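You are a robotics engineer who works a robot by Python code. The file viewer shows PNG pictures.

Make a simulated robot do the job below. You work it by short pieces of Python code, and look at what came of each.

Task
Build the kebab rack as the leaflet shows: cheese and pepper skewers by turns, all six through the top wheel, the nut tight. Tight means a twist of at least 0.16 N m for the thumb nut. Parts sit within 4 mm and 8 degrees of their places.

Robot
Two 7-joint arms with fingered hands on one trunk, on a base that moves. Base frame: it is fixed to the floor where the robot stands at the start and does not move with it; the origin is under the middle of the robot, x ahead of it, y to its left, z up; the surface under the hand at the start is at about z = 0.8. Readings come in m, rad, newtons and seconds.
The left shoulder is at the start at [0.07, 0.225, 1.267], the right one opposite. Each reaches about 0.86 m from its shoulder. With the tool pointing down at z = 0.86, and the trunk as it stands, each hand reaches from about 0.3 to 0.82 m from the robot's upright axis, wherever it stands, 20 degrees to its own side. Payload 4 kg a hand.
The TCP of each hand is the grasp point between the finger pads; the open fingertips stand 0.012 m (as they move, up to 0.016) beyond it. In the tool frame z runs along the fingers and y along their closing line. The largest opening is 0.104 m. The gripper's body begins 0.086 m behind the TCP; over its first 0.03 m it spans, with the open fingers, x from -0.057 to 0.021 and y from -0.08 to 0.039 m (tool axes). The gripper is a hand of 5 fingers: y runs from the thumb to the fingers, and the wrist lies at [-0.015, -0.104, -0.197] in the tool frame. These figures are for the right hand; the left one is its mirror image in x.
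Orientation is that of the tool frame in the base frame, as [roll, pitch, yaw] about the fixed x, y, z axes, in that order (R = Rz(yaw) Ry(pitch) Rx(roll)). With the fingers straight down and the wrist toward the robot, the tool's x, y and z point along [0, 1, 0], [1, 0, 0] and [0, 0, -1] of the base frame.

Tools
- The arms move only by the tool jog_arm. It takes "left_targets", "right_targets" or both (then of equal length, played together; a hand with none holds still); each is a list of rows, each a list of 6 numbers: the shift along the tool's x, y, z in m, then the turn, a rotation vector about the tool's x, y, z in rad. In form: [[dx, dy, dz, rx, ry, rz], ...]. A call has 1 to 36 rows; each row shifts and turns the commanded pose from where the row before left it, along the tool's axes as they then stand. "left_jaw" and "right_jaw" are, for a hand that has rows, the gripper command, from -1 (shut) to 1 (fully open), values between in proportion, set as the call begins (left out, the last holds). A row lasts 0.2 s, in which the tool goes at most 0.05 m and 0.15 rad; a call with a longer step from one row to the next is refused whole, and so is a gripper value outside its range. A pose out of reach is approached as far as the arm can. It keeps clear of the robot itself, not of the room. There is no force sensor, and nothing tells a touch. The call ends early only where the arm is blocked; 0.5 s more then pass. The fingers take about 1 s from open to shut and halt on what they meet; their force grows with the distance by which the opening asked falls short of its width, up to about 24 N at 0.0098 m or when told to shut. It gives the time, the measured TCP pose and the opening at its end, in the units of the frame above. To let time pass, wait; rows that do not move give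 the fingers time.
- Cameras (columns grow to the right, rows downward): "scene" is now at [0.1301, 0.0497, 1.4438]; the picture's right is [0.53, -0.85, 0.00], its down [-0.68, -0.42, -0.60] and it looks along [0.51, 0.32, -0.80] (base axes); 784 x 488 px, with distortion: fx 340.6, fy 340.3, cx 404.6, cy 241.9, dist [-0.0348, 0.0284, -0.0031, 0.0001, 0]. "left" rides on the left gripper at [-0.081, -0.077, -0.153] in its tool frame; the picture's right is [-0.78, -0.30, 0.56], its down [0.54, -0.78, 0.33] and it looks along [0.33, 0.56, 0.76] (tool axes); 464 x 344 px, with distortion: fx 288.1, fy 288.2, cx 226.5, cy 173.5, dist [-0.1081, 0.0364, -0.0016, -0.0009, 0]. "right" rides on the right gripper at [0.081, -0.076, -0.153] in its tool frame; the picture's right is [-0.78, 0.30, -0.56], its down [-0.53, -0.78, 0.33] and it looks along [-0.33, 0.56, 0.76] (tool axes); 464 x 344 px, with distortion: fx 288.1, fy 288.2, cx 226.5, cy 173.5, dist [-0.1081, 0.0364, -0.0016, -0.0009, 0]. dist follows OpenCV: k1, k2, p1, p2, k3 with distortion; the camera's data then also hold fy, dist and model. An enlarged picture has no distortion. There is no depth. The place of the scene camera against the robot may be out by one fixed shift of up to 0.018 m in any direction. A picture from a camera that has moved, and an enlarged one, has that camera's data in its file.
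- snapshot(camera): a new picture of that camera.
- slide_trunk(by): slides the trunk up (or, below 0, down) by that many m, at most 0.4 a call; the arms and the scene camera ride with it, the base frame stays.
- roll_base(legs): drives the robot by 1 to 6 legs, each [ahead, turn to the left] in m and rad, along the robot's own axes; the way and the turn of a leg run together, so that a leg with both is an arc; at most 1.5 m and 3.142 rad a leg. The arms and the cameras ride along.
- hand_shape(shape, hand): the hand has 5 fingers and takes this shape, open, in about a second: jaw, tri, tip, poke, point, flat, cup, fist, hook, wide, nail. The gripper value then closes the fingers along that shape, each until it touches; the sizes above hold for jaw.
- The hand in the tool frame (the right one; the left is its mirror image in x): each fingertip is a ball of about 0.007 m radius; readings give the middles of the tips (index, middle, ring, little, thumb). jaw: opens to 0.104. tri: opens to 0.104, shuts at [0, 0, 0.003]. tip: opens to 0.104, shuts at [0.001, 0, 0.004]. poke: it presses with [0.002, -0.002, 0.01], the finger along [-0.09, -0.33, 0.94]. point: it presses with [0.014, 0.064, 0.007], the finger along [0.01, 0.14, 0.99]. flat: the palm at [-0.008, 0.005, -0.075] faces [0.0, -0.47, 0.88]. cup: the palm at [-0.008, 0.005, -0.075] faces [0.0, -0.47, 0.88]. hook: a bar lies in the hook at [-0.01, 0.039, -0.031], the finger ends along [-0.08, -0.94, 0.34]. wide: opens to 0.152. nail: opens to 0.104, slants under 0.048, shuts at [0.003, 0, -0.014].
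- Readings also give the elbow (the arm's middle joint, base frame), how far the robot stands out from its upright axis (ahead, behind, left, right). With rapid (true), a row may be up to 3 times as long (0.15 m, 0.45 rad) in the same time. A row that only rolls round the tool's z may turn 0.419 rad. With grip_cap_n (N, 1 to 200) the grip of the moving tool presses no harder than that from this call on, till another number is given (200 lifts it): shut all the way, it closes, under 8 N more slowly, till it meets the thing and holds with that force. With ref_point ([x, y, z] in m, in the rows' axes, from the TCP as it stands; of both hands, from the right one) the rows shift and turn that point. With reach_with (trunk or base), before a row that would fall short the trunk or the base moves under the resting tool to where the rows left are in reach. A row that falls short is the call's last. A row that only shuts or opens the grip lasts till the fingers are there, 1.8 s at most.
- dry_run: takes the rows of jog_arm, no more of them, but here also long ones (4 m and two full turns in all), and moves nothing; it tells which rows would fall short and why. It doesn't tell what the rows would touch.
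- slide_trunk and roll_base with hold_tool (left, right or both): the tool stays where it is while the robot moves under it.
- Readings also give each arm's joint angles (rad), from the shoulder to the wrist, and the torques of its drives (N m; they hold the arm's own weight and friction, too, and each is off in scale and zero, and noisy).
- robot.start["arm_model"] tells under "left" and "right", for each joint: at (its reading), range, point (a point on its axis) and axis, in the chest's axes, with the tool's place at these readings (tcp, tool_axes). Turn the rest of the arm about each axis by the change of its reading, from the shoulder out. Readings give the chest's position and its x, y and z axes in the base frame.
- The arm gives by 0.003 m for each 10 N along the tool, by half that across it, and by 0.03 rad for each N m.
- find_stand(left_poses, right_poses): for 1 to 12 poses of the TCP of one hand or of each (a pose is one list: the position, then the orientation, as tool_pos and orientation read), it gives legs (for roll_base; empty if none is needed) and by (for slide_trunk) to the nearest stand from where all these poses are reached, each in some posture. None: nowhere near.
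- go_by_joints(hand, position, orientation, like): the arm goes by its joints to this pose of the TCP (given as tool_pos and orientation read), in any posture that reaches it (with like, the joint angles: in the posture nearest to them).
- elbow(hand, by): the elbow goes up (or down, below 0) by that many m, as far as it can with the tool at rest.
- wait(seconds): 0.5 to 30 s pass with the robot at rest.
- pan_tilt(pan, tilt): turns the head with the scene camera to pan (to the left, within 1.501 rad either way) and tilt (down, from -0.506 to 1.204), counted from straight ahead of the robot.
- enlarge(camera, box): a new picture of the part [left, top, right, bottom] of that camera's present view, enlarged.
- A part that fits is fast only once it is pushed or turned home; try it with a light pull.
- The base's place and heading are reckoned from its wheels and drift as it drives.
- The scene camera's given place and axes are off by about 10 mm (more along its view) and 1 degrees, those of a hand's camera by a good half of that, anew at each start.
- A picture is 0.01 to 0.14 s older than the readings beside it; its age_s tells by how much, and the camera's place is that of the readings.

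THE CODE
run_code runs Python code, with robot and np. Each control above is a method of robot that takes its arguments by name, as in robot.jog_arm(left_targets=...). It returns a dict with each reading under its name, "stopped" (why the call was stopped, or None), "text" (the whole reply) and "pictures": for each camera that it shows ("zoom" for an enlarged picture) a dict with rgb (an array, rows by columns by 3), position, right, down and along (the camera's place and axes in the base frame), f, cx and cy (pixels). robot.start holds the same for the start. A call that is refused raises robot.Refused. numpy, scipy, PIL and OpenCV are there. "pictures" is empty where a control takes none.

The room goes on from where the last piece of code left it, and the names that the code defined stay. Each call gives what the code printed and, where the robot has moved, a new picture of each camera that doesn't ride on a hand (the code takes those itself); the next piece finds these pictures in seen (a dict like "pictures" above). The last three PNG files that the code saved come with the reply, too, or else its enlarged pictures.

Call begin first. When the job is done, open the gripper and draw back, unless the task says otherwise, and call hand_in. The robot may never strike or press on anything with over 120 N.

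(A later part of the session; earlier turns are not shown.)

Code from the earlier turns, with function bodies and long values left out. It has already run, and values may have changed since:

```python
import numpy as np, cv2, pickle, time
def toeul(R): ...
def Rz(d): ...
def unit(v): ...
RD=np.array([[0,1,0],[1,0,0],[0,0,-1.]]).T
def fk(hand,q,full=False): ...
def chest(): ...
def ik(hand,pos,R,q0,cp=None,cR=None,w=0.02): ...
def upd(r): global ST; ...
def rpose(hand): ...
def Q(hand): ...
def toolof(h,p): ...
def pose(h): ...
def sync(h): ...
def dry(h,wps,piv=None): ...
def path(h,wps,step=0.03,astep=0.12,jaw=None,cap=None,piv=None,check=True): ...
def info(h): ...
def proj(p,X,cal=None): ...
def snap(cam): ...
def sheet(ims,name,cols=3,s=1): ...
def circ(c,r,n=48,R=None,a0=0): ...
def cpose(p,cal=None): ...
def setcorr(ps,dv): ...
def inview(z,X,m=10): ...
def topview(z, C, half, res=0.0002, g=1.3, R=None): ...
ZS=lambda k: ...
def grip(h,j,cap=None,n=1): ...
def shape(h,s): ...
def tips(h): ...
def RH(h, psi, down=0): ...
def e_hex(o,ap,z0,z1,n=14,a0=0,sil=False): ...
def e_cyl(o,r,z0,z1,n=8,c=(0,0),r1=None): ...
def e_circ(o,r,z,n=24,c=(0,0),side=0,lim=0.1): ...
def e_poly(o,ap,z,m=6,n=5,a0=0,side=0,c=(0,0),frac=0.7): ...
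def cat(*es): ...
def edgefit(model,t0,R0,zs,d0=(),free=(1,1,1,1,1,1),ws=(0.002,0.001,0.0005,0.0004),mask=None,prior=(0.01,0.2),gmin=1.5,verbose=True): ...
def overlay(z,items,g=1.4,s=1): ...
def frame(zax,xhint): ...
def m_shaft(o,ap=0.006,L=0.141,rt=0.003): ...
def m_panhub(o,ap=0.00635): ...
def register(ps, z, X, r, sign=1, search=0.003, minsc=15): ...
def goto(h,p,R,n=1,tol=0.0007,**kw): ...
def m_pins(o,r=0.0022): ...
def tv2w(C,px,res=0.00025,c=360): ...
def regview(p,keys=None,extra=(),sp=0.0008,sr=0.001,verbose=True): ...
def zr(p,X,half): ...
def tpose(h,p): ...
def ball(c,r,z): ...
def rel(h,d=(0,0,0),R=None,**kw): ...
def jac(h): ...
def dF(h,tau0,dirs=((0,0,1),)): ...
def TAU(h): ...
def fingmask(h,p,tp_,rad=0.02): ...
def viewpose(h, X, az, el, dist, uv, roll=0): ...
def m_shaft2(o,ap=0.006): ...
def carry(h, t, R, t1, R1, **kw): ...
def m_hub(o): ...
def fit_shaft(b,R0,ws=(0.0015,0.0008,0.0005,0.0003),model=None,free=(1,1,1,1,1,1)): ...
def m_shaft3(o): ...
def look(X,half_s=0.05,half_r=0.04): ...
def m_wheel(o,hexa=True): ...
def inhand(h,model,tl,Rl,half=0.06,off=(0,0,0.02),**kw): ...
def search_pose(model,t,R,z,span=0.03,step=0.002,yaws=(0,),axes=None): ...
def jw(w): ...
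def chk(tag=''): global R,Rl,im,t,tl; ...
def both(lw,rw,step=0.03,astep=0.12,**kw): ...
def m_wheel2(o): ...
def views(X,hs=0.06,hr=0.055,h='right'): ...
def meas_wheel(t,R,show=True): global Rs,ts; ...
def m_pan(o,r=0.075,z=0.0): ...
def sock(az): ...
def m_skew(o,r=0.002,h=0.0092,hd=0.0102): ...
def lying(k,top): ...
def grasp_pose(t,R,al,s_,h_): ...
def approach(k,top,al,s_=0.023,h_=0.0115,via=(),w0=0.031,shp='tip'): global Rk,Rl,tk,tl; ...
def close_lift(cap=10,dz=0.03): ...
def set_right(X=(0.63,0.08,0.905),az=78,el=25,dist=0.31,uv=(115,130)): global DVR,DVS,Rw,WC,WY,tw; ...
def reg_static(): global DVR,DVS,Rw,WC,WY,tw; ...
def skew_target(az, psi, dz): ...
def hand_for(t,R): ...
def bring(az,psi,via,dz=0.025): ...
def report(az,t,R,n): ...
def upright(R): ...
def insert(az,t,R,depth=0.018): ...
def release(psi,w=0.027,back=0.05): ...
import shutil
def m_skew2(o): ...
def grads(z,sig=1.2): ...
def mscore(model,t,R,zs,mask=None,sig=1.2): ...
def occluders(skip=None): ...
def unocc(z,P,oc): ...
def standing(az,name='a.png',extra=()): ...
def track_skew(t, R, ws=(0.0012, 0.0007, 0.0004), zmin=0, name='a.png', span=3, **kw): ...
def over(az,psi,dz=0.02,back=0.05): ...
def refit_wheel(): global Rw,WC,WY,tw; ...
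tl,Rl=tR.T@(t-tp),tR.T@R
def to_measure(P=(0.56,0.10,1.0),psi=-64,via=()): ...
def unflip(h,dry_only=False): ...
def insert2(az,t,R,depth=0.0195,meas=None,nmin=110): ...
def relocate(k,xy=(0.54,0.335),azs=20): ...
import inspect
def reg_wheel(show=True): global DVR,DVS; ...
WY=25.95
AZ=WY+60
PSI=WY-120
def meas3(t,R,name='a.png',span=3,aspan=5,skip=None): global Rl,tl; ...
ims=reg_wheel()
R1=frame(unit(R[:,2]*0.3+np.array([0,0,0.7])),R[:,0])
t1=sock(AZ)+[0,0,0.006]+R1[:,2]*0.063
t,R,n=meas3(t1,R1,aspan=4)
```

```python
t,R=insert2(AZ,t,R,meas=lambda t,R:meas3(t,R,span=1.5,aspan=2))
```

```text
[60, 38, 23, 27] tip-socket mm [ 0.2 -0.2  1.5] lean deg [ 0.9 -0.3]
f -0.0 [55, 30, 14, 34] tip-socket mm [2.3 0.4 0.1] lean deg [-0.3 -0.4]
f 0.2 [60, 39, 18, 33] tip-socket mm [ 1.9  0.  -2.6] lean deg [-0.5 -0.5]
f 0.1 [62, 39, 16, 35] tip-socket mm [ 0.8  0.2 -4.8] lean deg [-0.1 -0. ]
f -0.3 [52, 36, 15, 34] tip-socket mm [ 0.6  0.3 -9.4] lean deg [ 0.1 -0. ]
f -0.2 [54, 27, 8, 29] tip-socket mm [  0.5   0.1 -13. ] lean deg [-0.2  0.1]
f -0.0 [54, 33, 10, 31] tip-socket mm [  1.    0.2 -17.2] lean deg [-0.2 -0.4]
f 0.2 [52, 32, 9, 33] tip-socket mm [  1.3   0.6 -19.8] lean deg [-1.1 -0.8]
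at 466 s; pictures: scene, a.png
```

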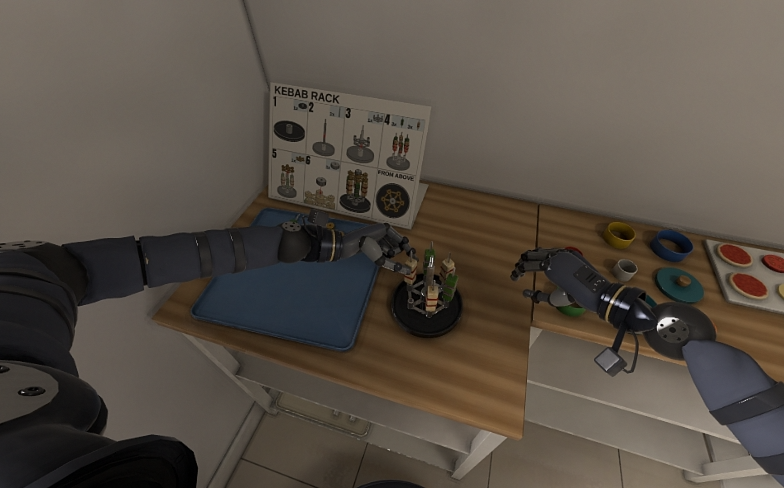

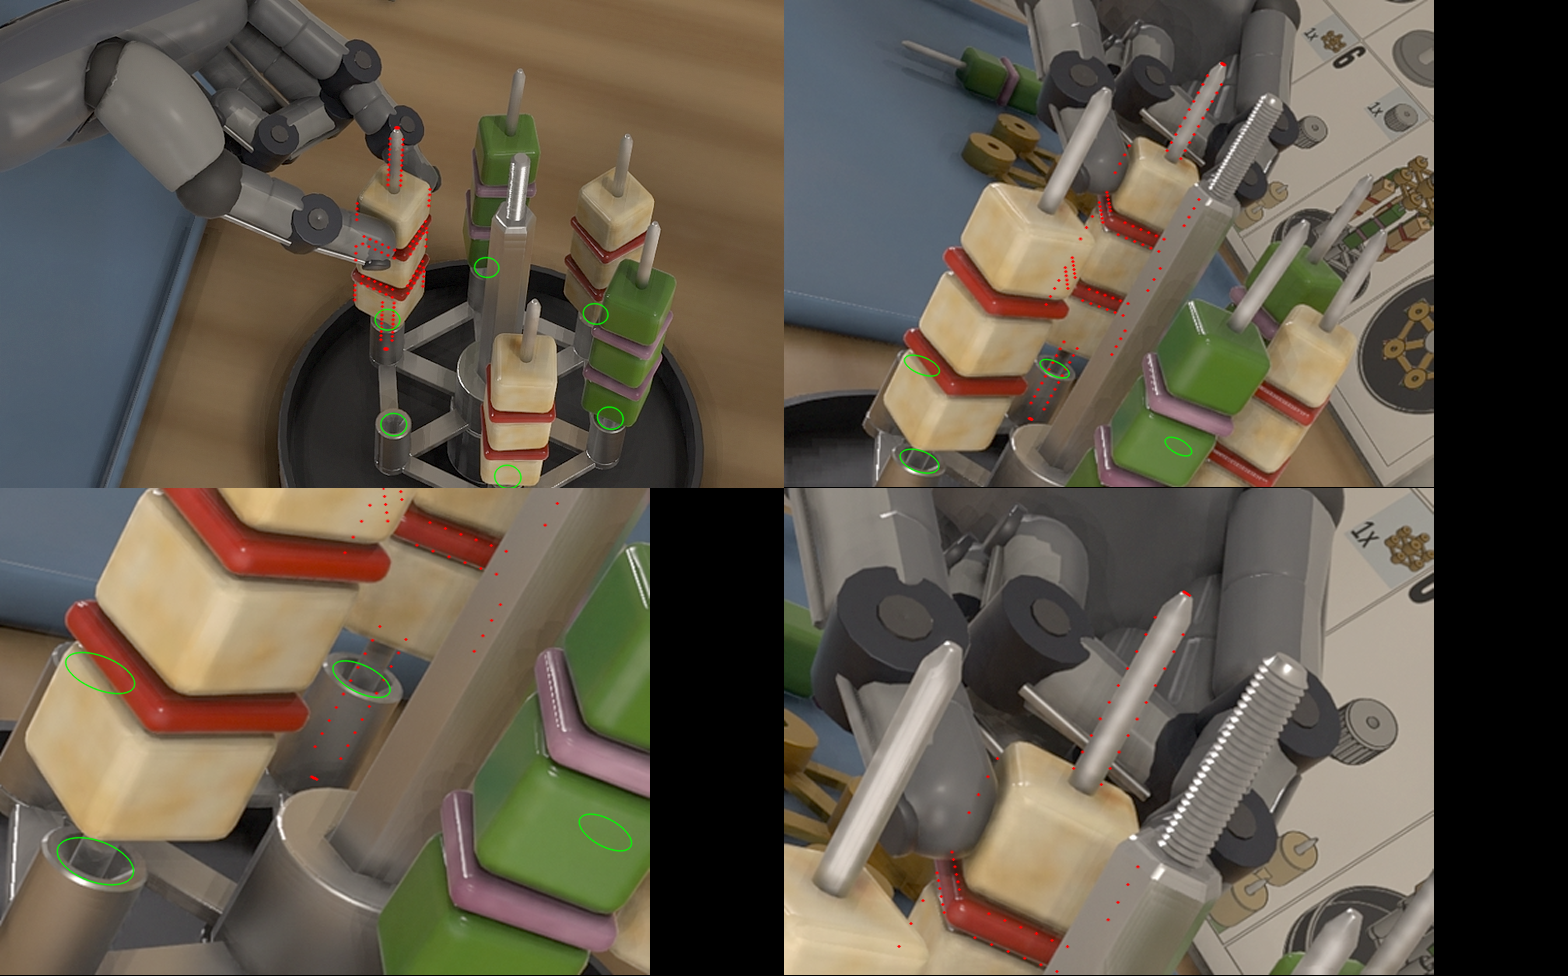

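```python
release(PSI);info('left');_=standing(AZ)
```

```text
left pos [0.6335 0.2069 1.0185] err mm [ 0.03 -2.14 -0.36] deg [-0.01  0.06  0.07] w 0.0246 elbow [0.2617, 0.4842, 1.1888] q [ 0.73  1.28 -1.1   1.66 -0.38  0.54  2.77] chest [0.1104, -0.0507, 1.266] out [0.601, 0.27, 0.603, 0.501]
az 86 106 tip-socket [  1.4   0.5 -21.1] top off [-2.9 -2.7] roll 0.3
at 471 s; pictures: scene, a.png
```

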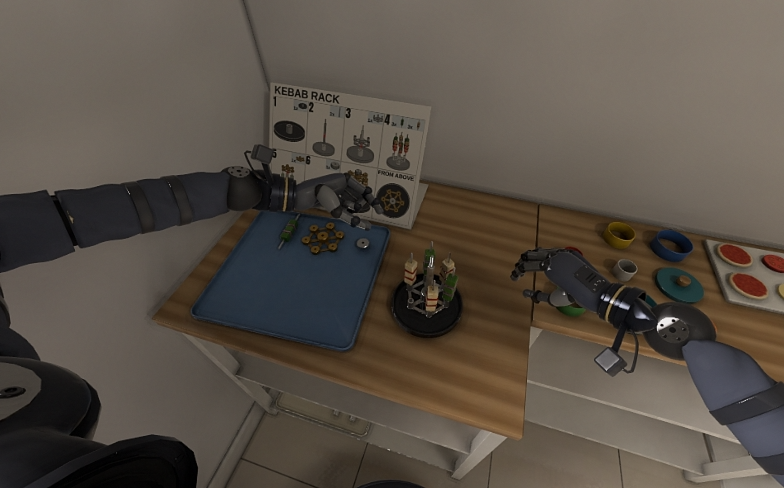

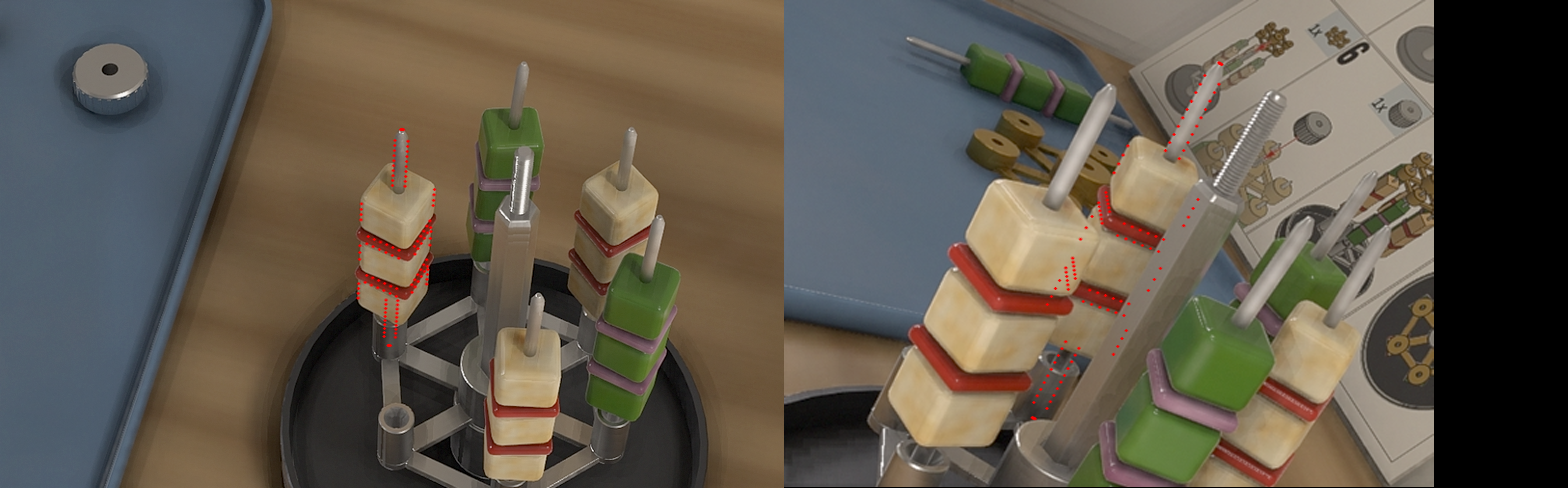

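```python
sync('left');print(pose('left')[1], RH('left',-94,25))
path('left',[([0.58,0.24,1.01],RH('left',-66,28)),([0.57,0.28,0.99],RH('left',-75,55))]);info('left')
path('left',[([0.59,0.32,1.0],Rz(-10)@RD)]);info('left')
```

```text
[[ 0.0557  0.9972 -0.0508]
 [ 0.4348 -0.07   -0.8978]
 [-0.8988  0.0279 -0.4375]] [[ 0.0295  0.9976 -0.0632]
 [ 0.4216 -0.0698 -0.9041]
 [-0.9063  0.     -0.4226]]
left pos [0.571  0.2812 0.9891] err mm [ 1.01  1.23 -0.86] deg [-0.21  0.09 -0.11] w 0.0246 elbow [0.1653, 0.5044, 1.231] q [-0.84  1.44  0.47  2.11  1.12 -0.45  1.1 ] chest [0.1107, -0.051, 1.2653] out [0.601, 0.27, 0.623, 0.502]
left pos [0.5902 0.3227 0.9989] err mm [ 0.22  2.73 -1.05] deg [-0.14  0.16 -0.24] w 0.0246 elbow [0.2344, 0.4988, 1.2927] q [-0.79  1.71  0.5   2.05  1.15 -0.69  0.61] chest [0.1109, -0.0513, 1.2653] out [0.601, 0.27, 0.621, 0.502]
at 475 s; pictures: scene
```

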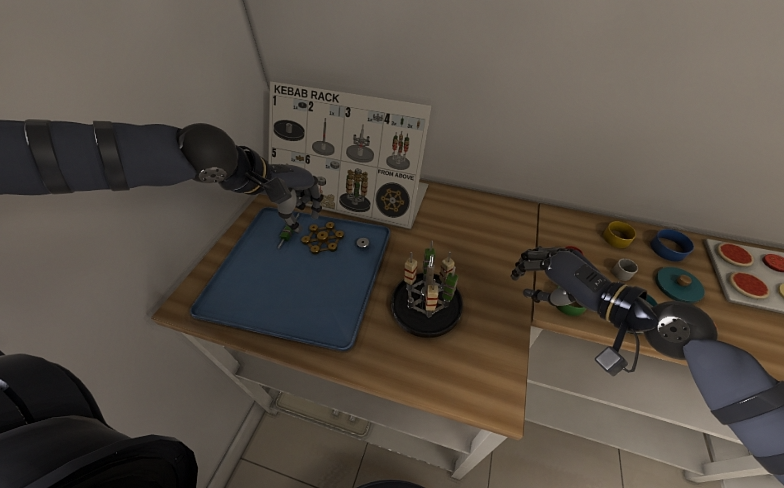

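```python
approach('g3',1,0,s_=0.0,h_=0.012,w0=0.029,via=[([0.62,0.44,0.95],Rz(60)@RD)])
```

```text
Traceback (most recent call last):
  File "code117", line 1, in <module>
    approach('g3',1,0,s_=0.0,h_=0.012,w0=0.029,via=[([0.62,0.44,0.95],Rz(60)@RD)])
    ~~~~~~~~^^^^^^^^^^^^^^^^^^^^^^^^^^^^^^^^^^^^^^^^^^^^^^^^^^^^^^^^^^^^^^^^^^^^^^
  File "code69", line 11, in approach
    path('left',list(via)+[(tg+[0,0,0.08],Rg)])
    ~~~~^^^^^^^^^^^^^^^^^^^^^^^^^^^^^^^^^^^^^^^
RuntimeError: dry run: left hand would fall short: row 7, 8 (row 7: joint 1, 2 at its end (1 is at the shoulder); short by 0.004 m and 0.035 rad; another posture of the arm reaches the last pose; with reach_with the robot looks for a place from which the rows are in reach)
left fingertips at the last pose, as now bent (base frame): [[0.677, 0.504, 0.894], [0.674, 0.477, 0.945], [0.658, 0.471, 0.954], [0.647, 0.468, 0.96], [0.685, 0.462, 0.895]]
at 475 s; pictures: scene
```

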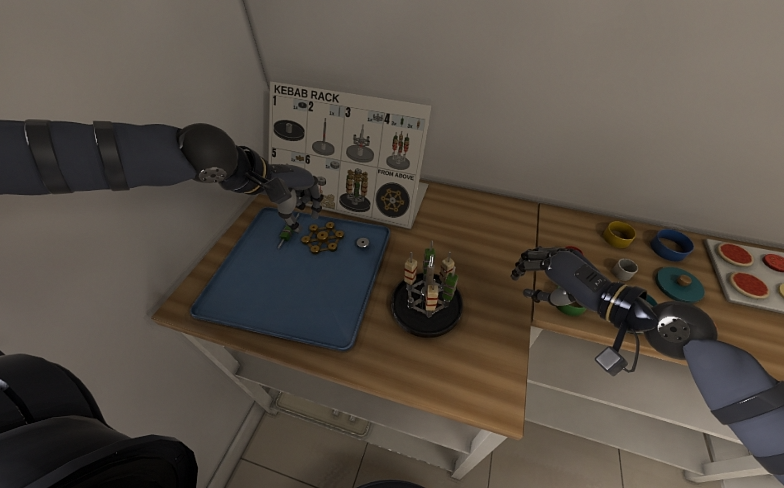

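```python
r=upd(robot.elbow(hand='left',by=-0.12));sync('left');info('left');print(r.get('stopped'))
tk,Rk=lying('g3',1);tg,Rg,G=grasp_pose(tk,Rk,0,0.0,0.012)
print(dry('left',[([0.62,0.44,0.95],Rz(60)@RD),(tg+[0,0,0.08],Rg)]))
```

```text
left pos [0.5907 0.3227 0.9993] err mm [0. 0. 0.] deg [0. 0. 0.] w 0.0246 elbow [0.2291, 0.5017, 1.2802] q [-0.88  1.69  0.62  2.05  1.16 -0.72  0.59] chest [0.1098, -0.0505, 1.2618] out [0.601, 0.27, 0.622, 0.503]
None
left hand would fall short: row 8 (row 8: joint 1, 2 at its end (1 is at the shoulder); short by 0.031 m and 0.244 rad; another posture of the arm reaches the last pose; with reach_with the robot looks for a place from which the rows are in reach)
left fingertips at the last pose, as now bent (base frame): [[0.677, 0.504, 0.894], [0.673, 0.477, 0.945], [0.657, 0.471, 0.954], [0.647, 0.468, 0.96], [0.685, 0.462, 0.895]]
at 476 s; pictures: scene
```

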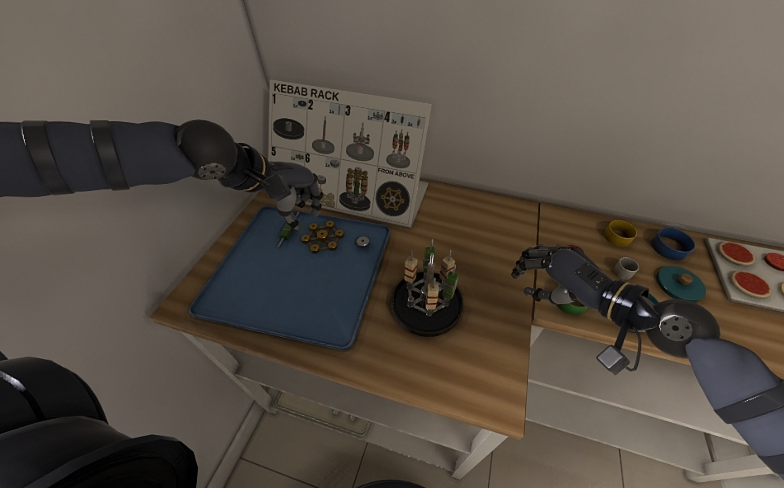

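```python
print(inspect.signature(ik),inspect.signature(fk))
print([ (j['range']) for j in robot.start['arm_model']['left']['joints']] if 'joints' in robot.start['arm_model']['left'] else robot.start['arm_model']['left'])
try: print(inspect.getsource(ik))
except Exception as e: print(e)
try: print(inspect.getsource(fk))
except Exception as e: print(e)
```

```text
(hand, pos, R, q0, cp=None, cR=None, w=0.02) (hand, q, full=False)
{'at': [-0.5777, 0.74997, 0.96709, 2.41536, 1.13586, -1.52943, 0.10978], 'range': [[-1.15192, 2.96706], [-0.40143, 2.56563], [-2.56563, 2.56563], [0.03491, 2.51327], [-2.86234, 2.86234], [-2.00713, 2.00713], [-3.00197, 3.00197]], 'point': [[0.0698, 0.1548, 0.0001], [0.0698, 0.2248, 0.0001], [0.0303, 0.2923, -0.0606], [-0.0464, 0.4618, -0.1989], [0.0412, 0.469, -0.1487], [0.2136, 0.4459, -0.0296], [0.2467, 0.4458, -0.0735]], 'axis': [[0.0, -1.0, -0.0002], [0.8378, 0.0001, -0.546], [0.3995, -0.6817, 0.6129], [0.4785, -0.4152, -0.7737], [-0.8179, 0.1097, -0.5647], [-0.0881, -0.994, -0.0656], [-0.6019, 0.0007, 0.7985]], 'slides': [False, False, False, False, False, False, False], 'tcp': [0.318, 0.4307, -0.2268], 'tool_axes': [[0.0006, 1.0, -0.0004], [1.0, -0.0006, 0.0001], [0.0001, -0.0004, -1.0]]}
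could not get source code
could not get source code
at 476 s; pictures: none, as the robot has not moved
```

```python
p,R=rpose('left');q=Q('left').copy();cp,cR=chest()
o=ik('left',p,R,np.array([0.5,1.6,-0.9,2.05,1.3,-0.6,0.5]));print(o)
q2=o[0] if isinstance(o,tuple) else o
f=fk('left',q,full=True);print(type(f),[np.shape(x) for x in f])
for s in np.linspace(0,1,7):
    f=fk('left',q*(1-s)+q2*s,full=True);print((cp+cR@f[0]).round(3),(cR@f[1])[:,2].round(2),[(cp+cR@np.array(f[2][i])).round(3) for i in (3,5)])
```

```text
(array([ 0.647 ,  1.4685, -0.8146,  2.0492,  1.1339, -0.8726,  0.4988]), np.float64(1.911454987245833e-10), np.float64(6.6752623890966895e-09), array([[0.1794, 0.1044, 1.2619],
       [0.1794, 0.1744, 1.2619],
       [0.1854, 0.2729, 1.2538],
       [0.219 , 0.5012, 1.2318],
       [0.313 , 0.4663, 1.2181],
       [0.4913, 0.3561, 1.1954],
       [0.5237, 0.35  , 1.1514]]))
<class 'tuple'> [(3,), (3, 3), (7, 3), (7, 3)]
[0.59  0.322 1.   ] [-0.   -0.01 -1.  ] [array([0.228, 0.501, 1.281]), array([0.49 , 0.356, 1.198])]
[0.585 0.342 1.003] [ 0.    0.01 -1.  ] [array([0.214, 0.503, 1.279]), array([0.483, 0.369, 1.201])]
[0.58  0.353 1.003] [ 0.    0.01 -1.  ] [array([0.204, 0.504, 1.271]), array([0.478, 0.377, 1.201])]
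[0.579 0.355 1.001] [-0.    0.01 -1.  ] [array([0.199, 0.504, 1.26 ]), array([0.477, 0.379, 1.199])]
[0.58  0.349 0.999] [-0. -0. -1.] [array([0.2  , 0.504, 1.248]), array([0.478, 0.376, 1.196])]
[0.584 0.337 0.997] [-0.   -0.01 -1.  ] [array([0.207, 0.503, 1.238]), array([0.483, 0.368, 1.194])]
[0.591 0.322 0.998] [-0.   -0.01 -1.  ] [array([0.219, 0.501, 1.232]), array([0.491, 0.356, 1.195])]
at 476 s; pictures: none, as the robot has not moved
```

```python
def reposture(h,q0):
    p,R=rpose(h);q2=ik(h,p,R,np.array(q0))[0]
    upd(robot.go_by_joints(hand=h,position=[float(x) for x in p],orientation=[float(x) for x in toeul(R)],like=[float(x) for x in q2]));sync(h);info(h)
reposture('left',[0.647,1.4685,-0.8146,2.0492,1.1339,-0.8726,0.4988])
approach('g3',1,0,s_=0.0,h_=0.012,w0=0.029,via=[([0.62,0.44,0.95],Rz(60)@RD)])
```

```text
left pos [0.591  0.3214 0.9987] err mm [0. 0. 0.] deg [0. 0. 0.] w 0.0246 elbow [0.2209, 0.5007, 1.252] q [-1.18  1.65  1.    2.06  1.19 -0.81  0.54] chest [0.1109, -0.0518, 1.2453] out [0.601, 0.27, 0.621, 0.508]
Traceback (most recent call last):
  File "code121", line 5, in <module>
    approach('g3',1,0,s_=0.0,h_=0.012,w0=0.029,via=[([0.62,0.44,0.95],Rz(60)@RD)])
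    ~~~~~~~~^^^^^^^^^^^^^^^^^^^^^^^^^^^^^^^^^^^^^^^^^^^^^^^^^^^^^^^^^^^^^^^^^^^^^^
  File "code69", line 11, in approach
    path('left',list(via)+[(tg+[0,0,0.08],Rg)])
    ~~~~^^^^^^^^^^^^^^^^^^^^^^^^^^^^^^^^^^^^^^^
RuntimeError: dry run: left hand would fall short: row 8 (row 8: joint 1, 2 at its end (1 is at the shoulder); short by 0.024 m and 0.175 rad; another posture of the arm reaches the last pose; with reach_with the robot looks for a place from which the rows are in reach)
left fingertips at the last pose, as now bent (base frame): [[0.676, 0.504, 0.893], [0.674, 0.478, 0.944], [0.657, 0.472, 0.953], [0.647, 0.469, 0.96], [0.685, 0.463, 0.894]]
at 480 s; pictures: scene
```

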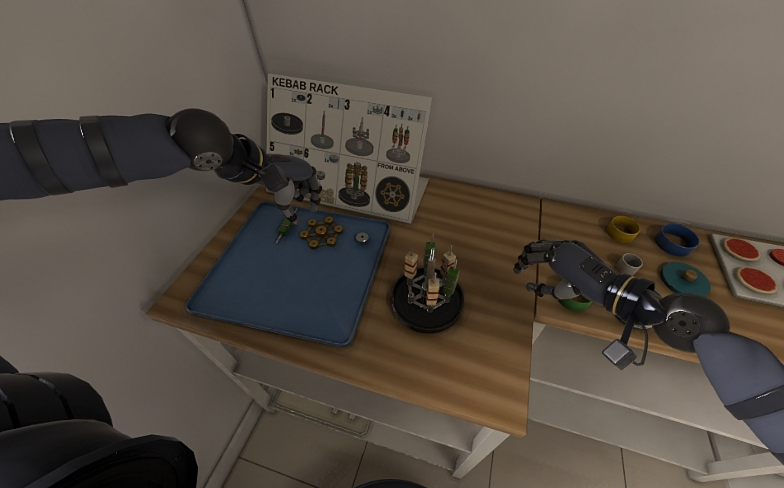

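```python
info('right')
print(dry('left',[([0.56,0.30,0.92],RH('left',-70,60))]))
path('left',[([0.56,0.30,0.92],RH('left',-70,60))]);info('left')
r=upd(robot.elbow(hand='left',by=-0.10));sync('left');info('left');info('right')
```

```text
right pos [ 0.6536 -0.0796  0.9474] err mm [ 0.02  2.21 -0.72] deg [-0.16 -0.02 -0.  ] w 0.0209 elbow [0.356, -0.4799, 1.0541] q [ 0.69  0.71 -0.98  1.74  1.56 -0.46 -0.6 ] chest [0.1109, -0.0518, 1.2453] out [0.601, 0.27, 0.621, 0.508]
every row is in reach
left fingertips at the last pose, as now bent (base frame): [[0.58, 0.306, 0.916], [0.546, 0.328, 0.956], [0.536, 0.345, 0.956], [0.531, 0.356, 0.955], [0.54, 0.292, 0.917]]
left pos [0.5579 0.2992 0.9203] err mm [-2.07 -0.8   0.29] deg [ 0.16  0.01 -0.19] w 0.0246 elbow [0.19, 0.5016, 1.2351] q [-1.18  1.55  0.59  2.1   0.51 -0.39  1.7 ] chest [0.1102, -0.0517, 1.2517] out [0.601, 0.27, 0.621, 0.507]
left pos [0.5588 0.299  0.92  ] err mm [0. 0. 0.] deg [0. 0. 0.] w 0.0246 elbow [0.1403, 0.4813, 1.137] q [-0.51  1.19  0.16  2.1   0.85 -0.65  1.09] chest [0.1104, -0.0509, 1.2494] out [0.601, 0.27, 0.609, 0.507]
right pos [ 0.6538 -0.0797  0.9473] err mm [ 0.21  2.15 -0.8 ] deg [-0.16  0.01 -0.03] w 0.0209 elbow [0.356, -0.4797, 1.056] q [ 0.68  0.71 -0.97  1.74  1.56 -0.46 -0.62] chest [0.1104, -0.0509, 1.2494] out [0.601, 0.27, 0.609, 0.507]
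at 484 s; pictures: scene
```

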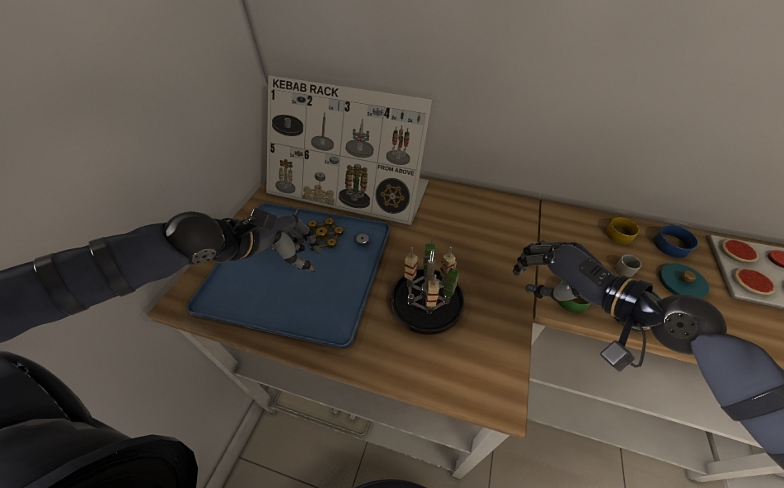

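```python
r=upd(robot.slide_trunk(by=0.017));sync('left');sync('right');info('left');info('right')
print(dry('left',[([0.60,0.36,0.93],Rz(-10)@RD),([0.62,0.44,0.93],Rz(60)@RD),(tg+[0,0,0.08],Rg)]))
path('left',[([0.60,0.36,0.93],Rz(-10)@RD)]);info('left')
```

```text
left pos [0.5597 0.3005 0.9358] err mm [0. 0. 0.] deg [0. 0. 0.] w 0.0246 elbow [0.1375, 0.4787, 1.1498] q [-0.51  1.19  0.16  2.1   0.86 -0.65  1.08] chest [0.1108, -0.0512, 1.2652] out [0.602, 0.27, 0.609, 0.507]
right pos [ 0.6549 -0.08    0.9649] err mm [0. 0. 0.] deg [0. 0. 0.] w 0.0209 elbow [0.3516, -0.4776, 1.0694] q [ 0.69  0.71 -0.98  1.74  1.56 -0.46 -0.62] chest [0.1108, -0.0512, 1.2652] out [0.602, 0.27, 0.609, 0.507]
every row is in reach
left fingertips at the last pose, as now bent (base frame): [[0.676, 0.503, 0.895], [0.673, 0.478, 0.946], [0.657, 0.471, 0.955], [0.646, 0.468, 0.961], [0.684, 0.462, 0.896]]
left pos [0.599  0.3586 0.9293] err mm [-0.97 -1.44 -0.66] deg [ 0.03  0.36 -0.02] w 0.0246 elbow [0.2079, 0.489, 1.1737] q [ 0.1   1.29 -0.33  1.88  1.07 -0.83  0.28] chest [0.1105, -0.0514, 1.2652] out [0.601, 0.27, 0.613, 0.507]
at 486 s; pictures: scene
```

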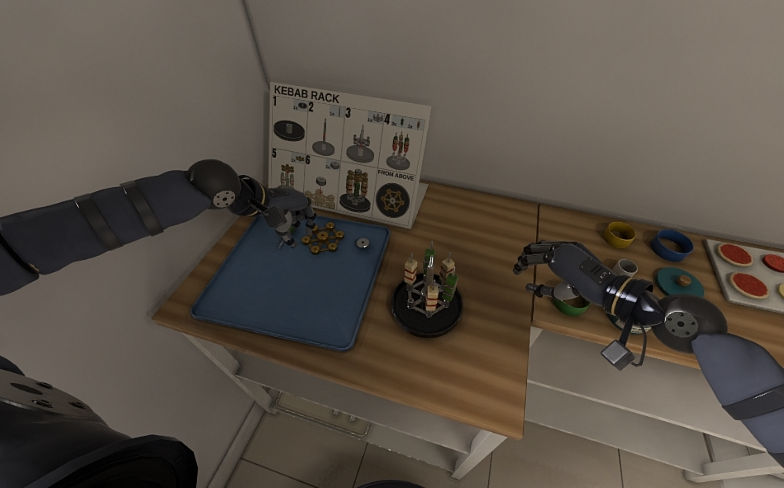

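```python
approach('g3',1,0,s_=0.0,h_=0.012,w0=0.029,via=[([0.62,0.44,0.93],Rz(60)@RD)])
```

```text
hover 0.54 32 [-1.4 -0.3  0. ]
down f -0.2 28 tips in skewer frame [[1.5, -21.2, 1.3], [3.1, 22.0, 0.9]]
left pos [0.68   0.4837 0.8187] err mm [0.63 1.08 0.59] deg [0.15 0.04 0.05] w 0.0252 elbow [0.381, 0.3368, 1.0606] q [ 0.72  0.55 -0.43  0.84  0.04 -1.56  1.72] chest [0.1101, -0.051, 1.2674] out [0.618, 0.27, 0.579, 0.507]
at 494 s; pictures: scene, a.png
```

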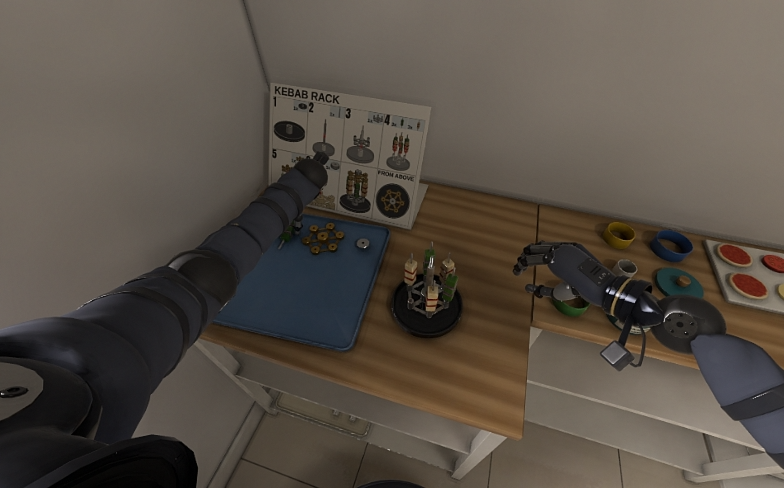

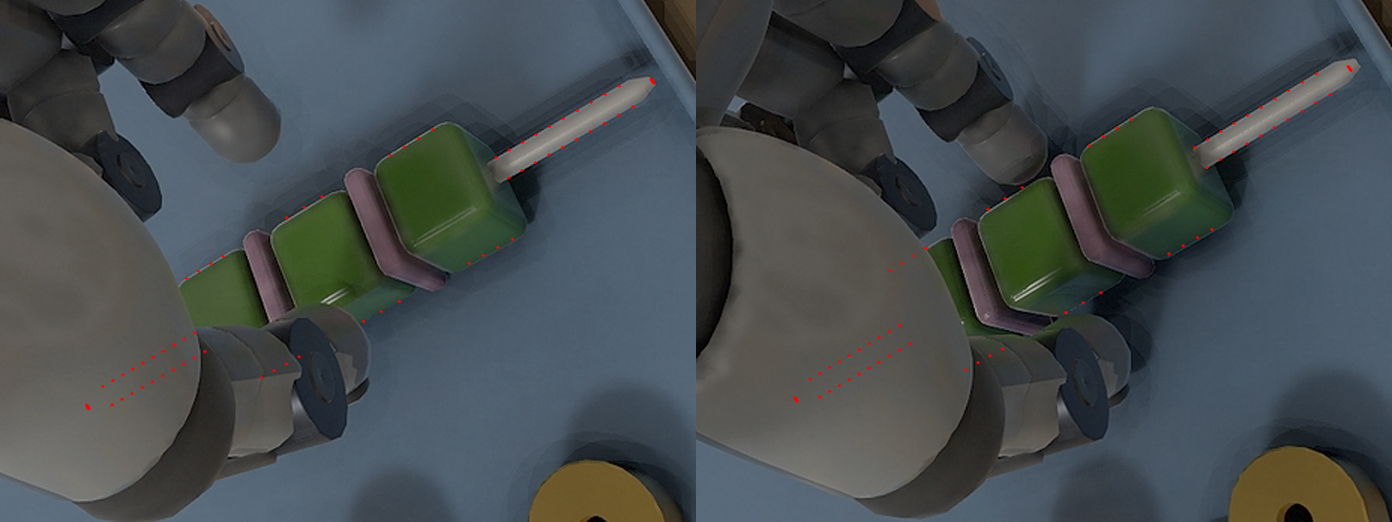

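```python
relocate('g3');info('left')
```

```text
width 0.0206 0.0206 [[-1.0, 14.9, 3.4], [-0.5, -15.3, 0.6]]
f -0.4
f 1.1
(np.float64(53.81980199213632), np.float64(0.0), 3, np.float64(0.0))
edgefit [('scene', 65, 43, 0.07)]
[0.544  0.3357 0.8127] [0.9429 0.3332 0.    ]
left pos [0.5616 0.3806 0.9809] err mm [1.57 0.61 0.94] deg [ 0.09 -0.19  0.06] w 0.0332 elbow [0.2077, 0.5035, 1.252] q [ 0.92  1.53 -1.21  2.15  0.73 -1.13  1.38] chest [0.1103, -0.0503, 1.267] out [0.601, 0.27, 0.622, 0.507]
at 508 s; pictures: scene, c.png, a.png
```

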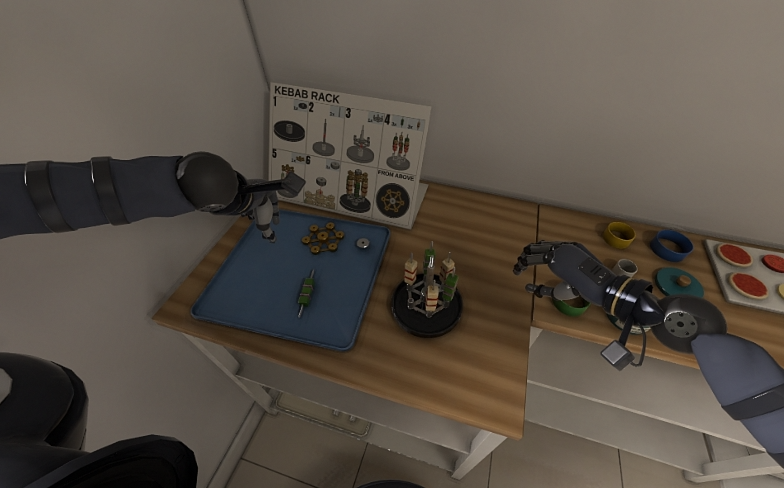

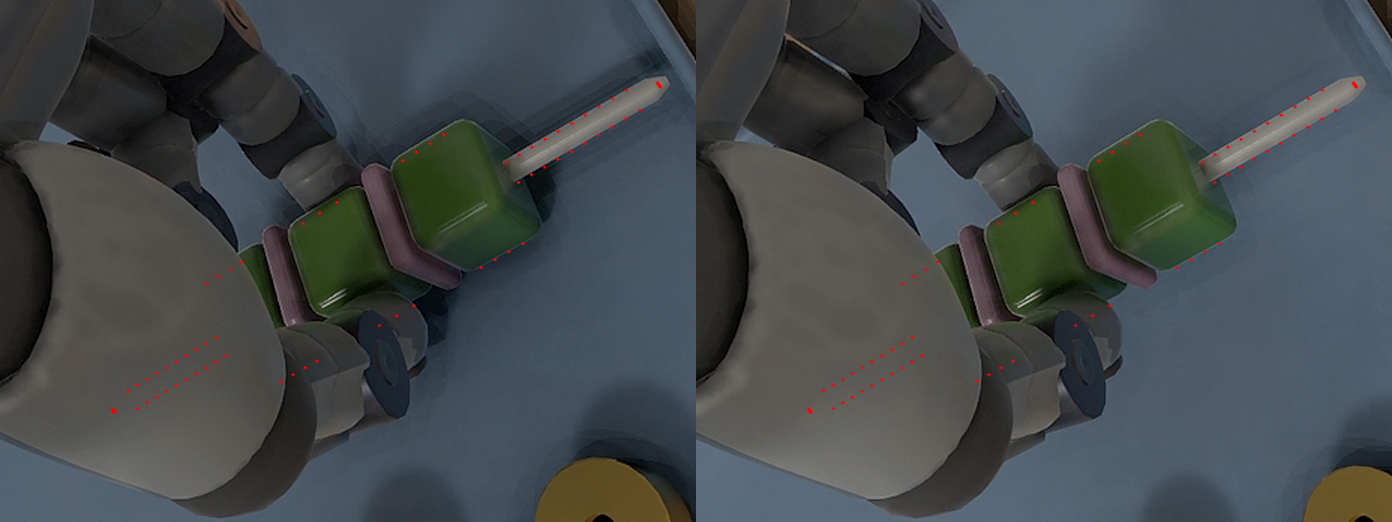

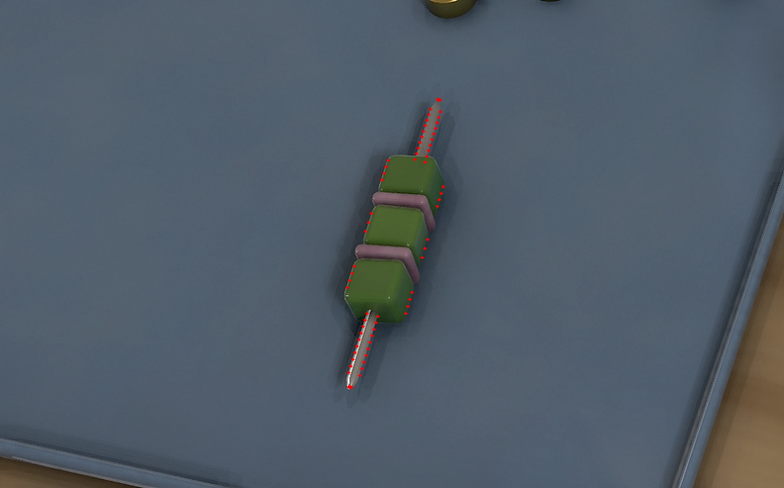

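```python
print(viewpose('right',(0.615,0.09,0.905),52,25,0.32,(115,130))[0])
set_right(X=(0.615,0.09,0.905),az=52,el=25,dist=0.32);info('right')
DVR=np.zeros(6);DVS=np.zeros(6);ims=reg_wheel();sheet(ims,'b.png',2)
approach('g3',-1,25,via=[([0.55,0.33,0.93],Rz(-40)@RD)])
```

```text
[ 0.5932 -0.0799  0.9524]
right pos [ 0.5925 -0.081   0.9504] err mm [-0.72 -1.11 -1.96] deg [ 0.29  0.23 -0.36] w 0.0209 elbow [0.27, -0.4719, 1.0175] q [ 0.3   0.68 -0.75  2.06  0.63 -0.52  0.13] chest [0.1098, -0.0502, 1.2671] out [0.534, 0.27, 0.622, 0.498]
scene 49 [-1.03  0.    1.83]
right 36 [ 0.18 -0.28 -1.09]
hover 0.6 30 [ 0.9 -1.5  0. ]
down f 0.2 28 tips in skewer frame [[0.7, -23.3, 21.9], [3.8, 21.7, 23.1]]
left pos [0.5223 0.3261 0.8178] err mm [0.36 0.51 0.52] deg [-0.07  0.35 -0.1 ] w 0.0332 elbow [0.2169, 0.4958, 1.2191] q [ 0.59  1.43 -1.4   1.81  2.17 -0.17 -1.78] chest [0.1104, -0.051, 1.2697] out [0.534, 0.27, 0.613, 0.498]
at 517 s; pictures: scene, b.png, a.png
```

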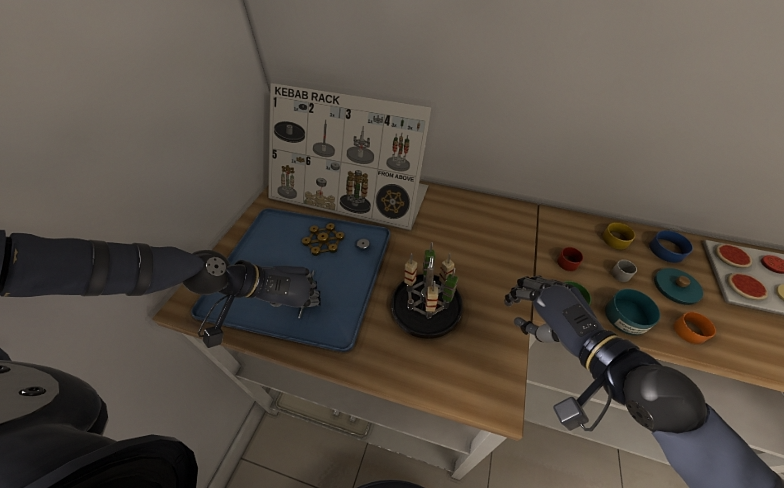

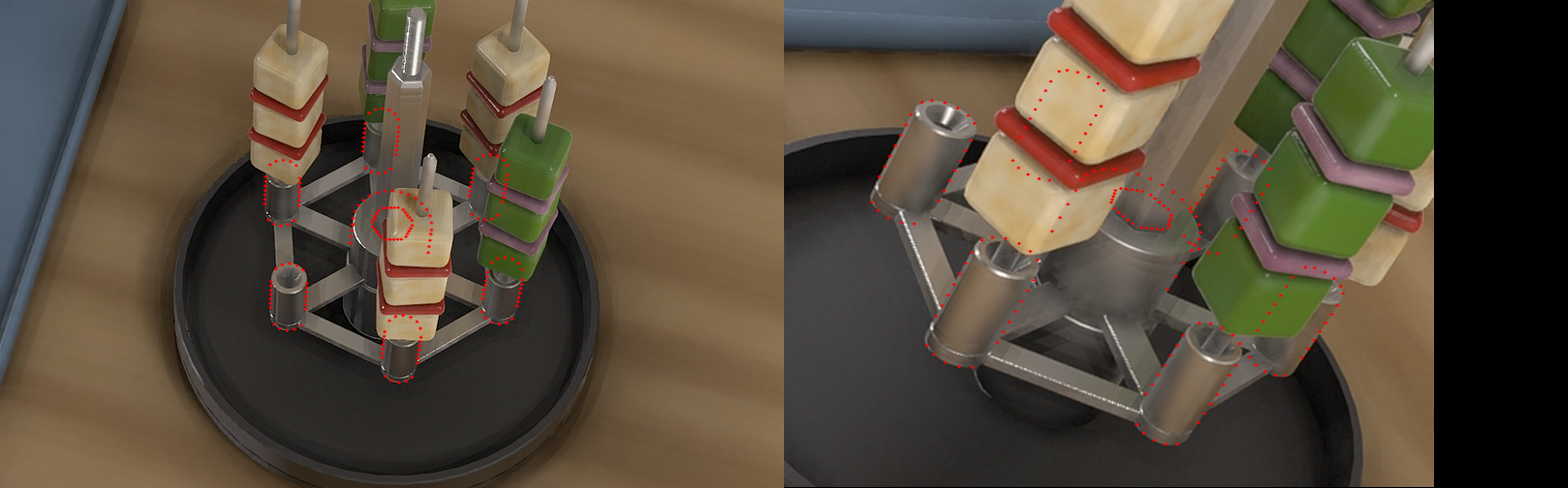

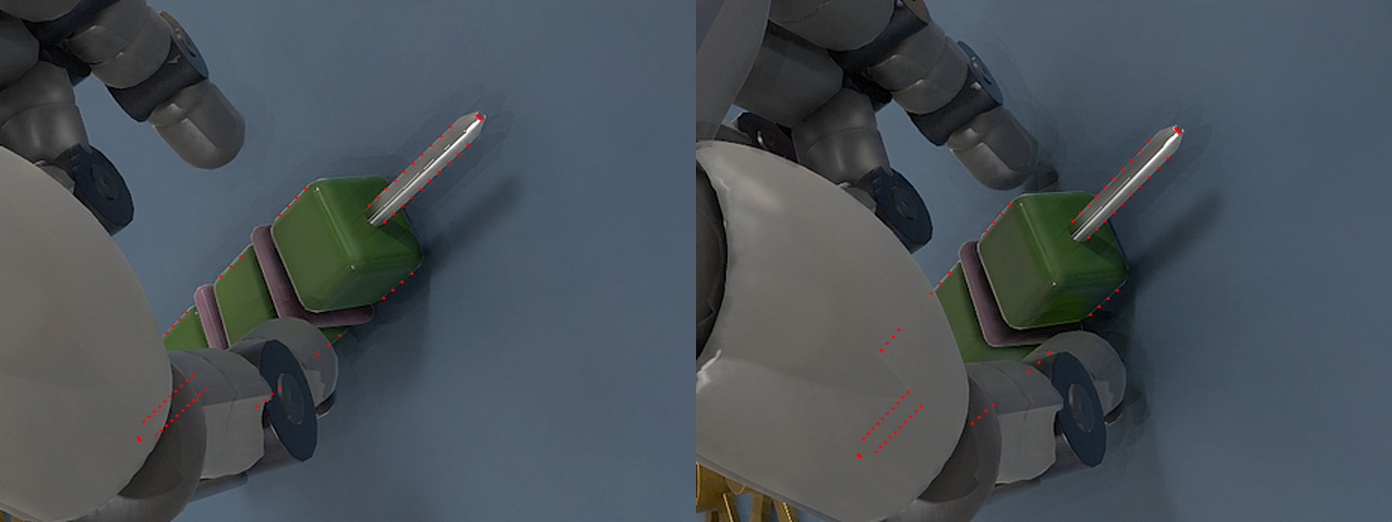

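```python
rel('left',[0,0,-0.001]);close_lift();shutil.copy('a.png','c.png')
assert ST['left_width']>0.011
t,R=to_measure((0.555,0.150,0.965),psi=-50,via=[([0.56,0.26,0.97],RH('left',-85,55))])
```

```text
width 0.0187 0.0187 [[-0.1, 13.8, 3.1], [0.3, -15.6, 1.8]]
left pos [0.5525 0.155  0.9913] err mm [-0.03  0.41  1.96] deg [-0.21 -0.18 -0.03] w 0.018 elbow [0.2161, 0.4858, 1.1688] q [ 0.28  1.3  -1.12  2.37 -0.64 -0.9   3.02] chest [0.1102, -0.0499, 1.2682] out [0.535, 0.27, 0.608, 0.498]
[37, 46, 24] [0.5541 0.1509 0.9712] [-0.2  0.5]
at 527 s; pictures: scene, c.png, a.png
```

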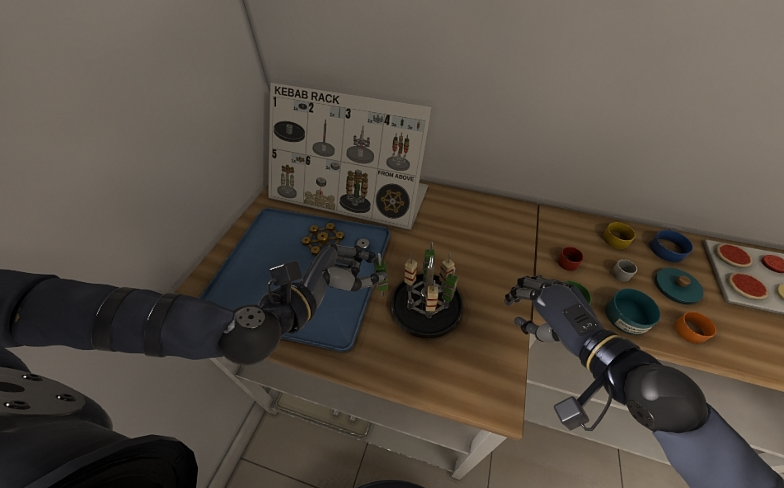

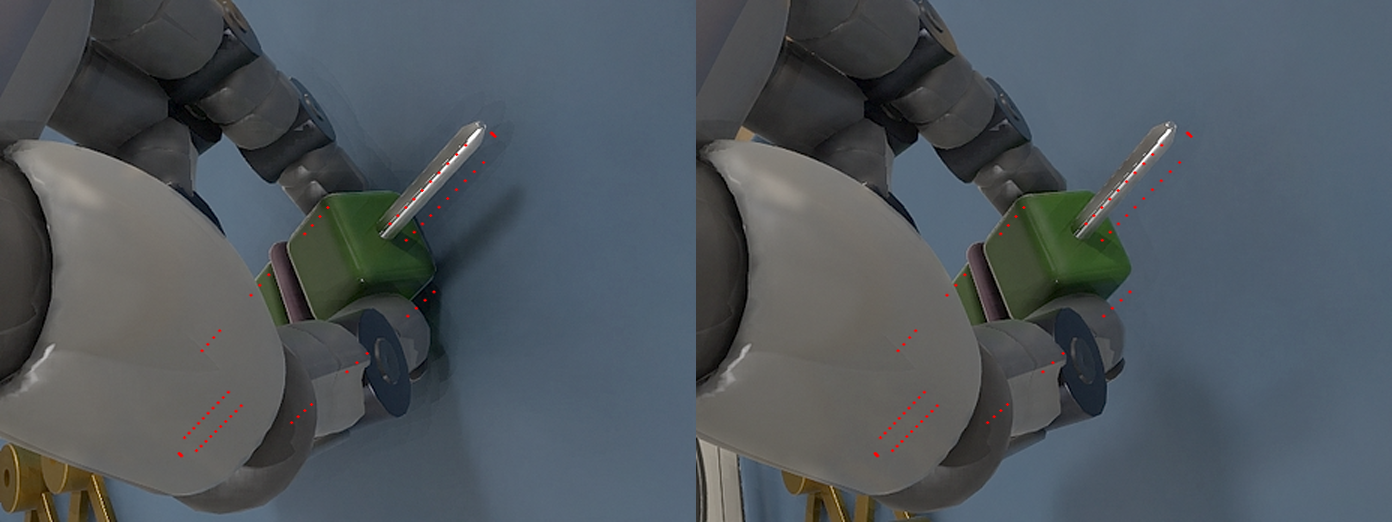

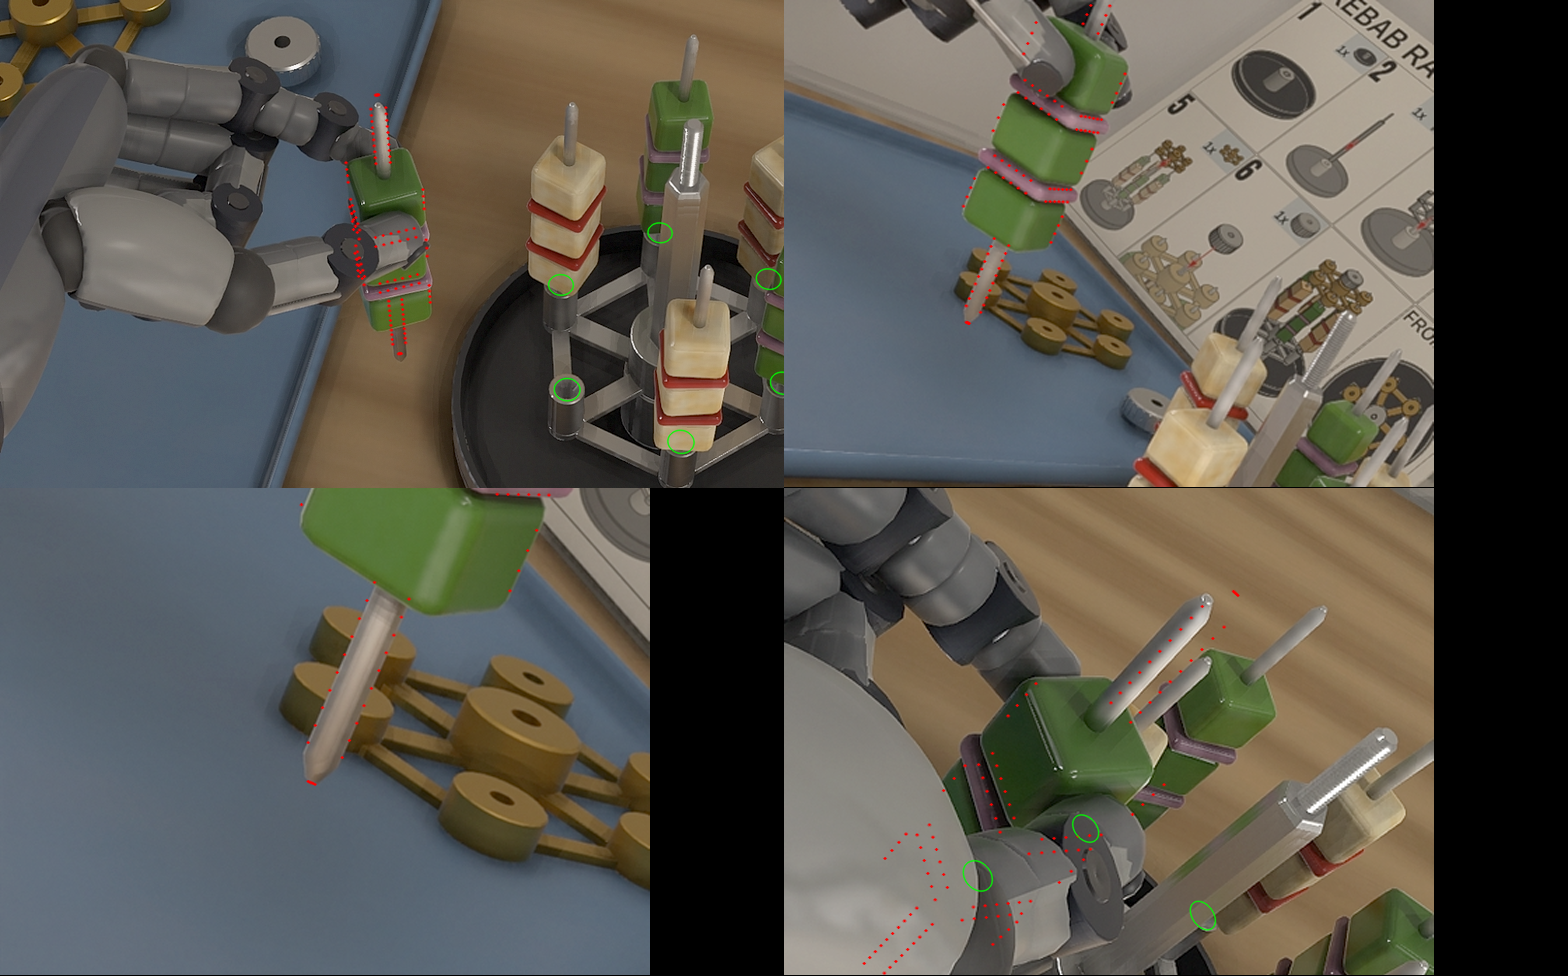

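```python
ims=reg_wheel();t,R,n=meas3(t,R,span=3,aspan=5);print(n,t,np.degrees(R[:2,2]))
AZ=WY+120;PSI=WY-60
t1,R1=skew_target(AZ,PSI,0.02);p1,Rh=hand_for(t1,R1);b=-np.array([np.cos(np.radians(PSI)),np.sin(np.radians(PSI)),0]);sync('left')
print(dry('left',[(p1+b*0.05+[0,0,0.02],Rh),(p1+[0,0,0.01],Rh),(p1,Rh),(p1-[0,0,0.04],Rh)]))
print(ik('left',p1,Rh,Q('left'))[0],ik('left',p1-[0,0,0.04],Rh,Q('left'))[0])
```

```text
scene 50 [-0.6  -0.15  1.2 ]
right 41 [0.1  0.53 4.36]
[51, 33, 23] [0.5547 0.151  0.9692] [0.542  0.9525]
every row is in reach
left fingertips at the last pose, as now bent (base frame): [[0.598, 0.121, 0.924], [0.537, 0.14, 0.941], [0.526, 0.147, 0.929], [0.517, 0.151, 0.921], [0.579, 0.097, 0.924]]
[ 0.305   0.8614 -1.1355  2.2625 -0.6202 -1.3309  2.7845] [ 0.2579  0.8303 -1.1547  2.1484 -0.7071 -1.2651  2.8634]
at 527 s; pictures: scene, a.png
```

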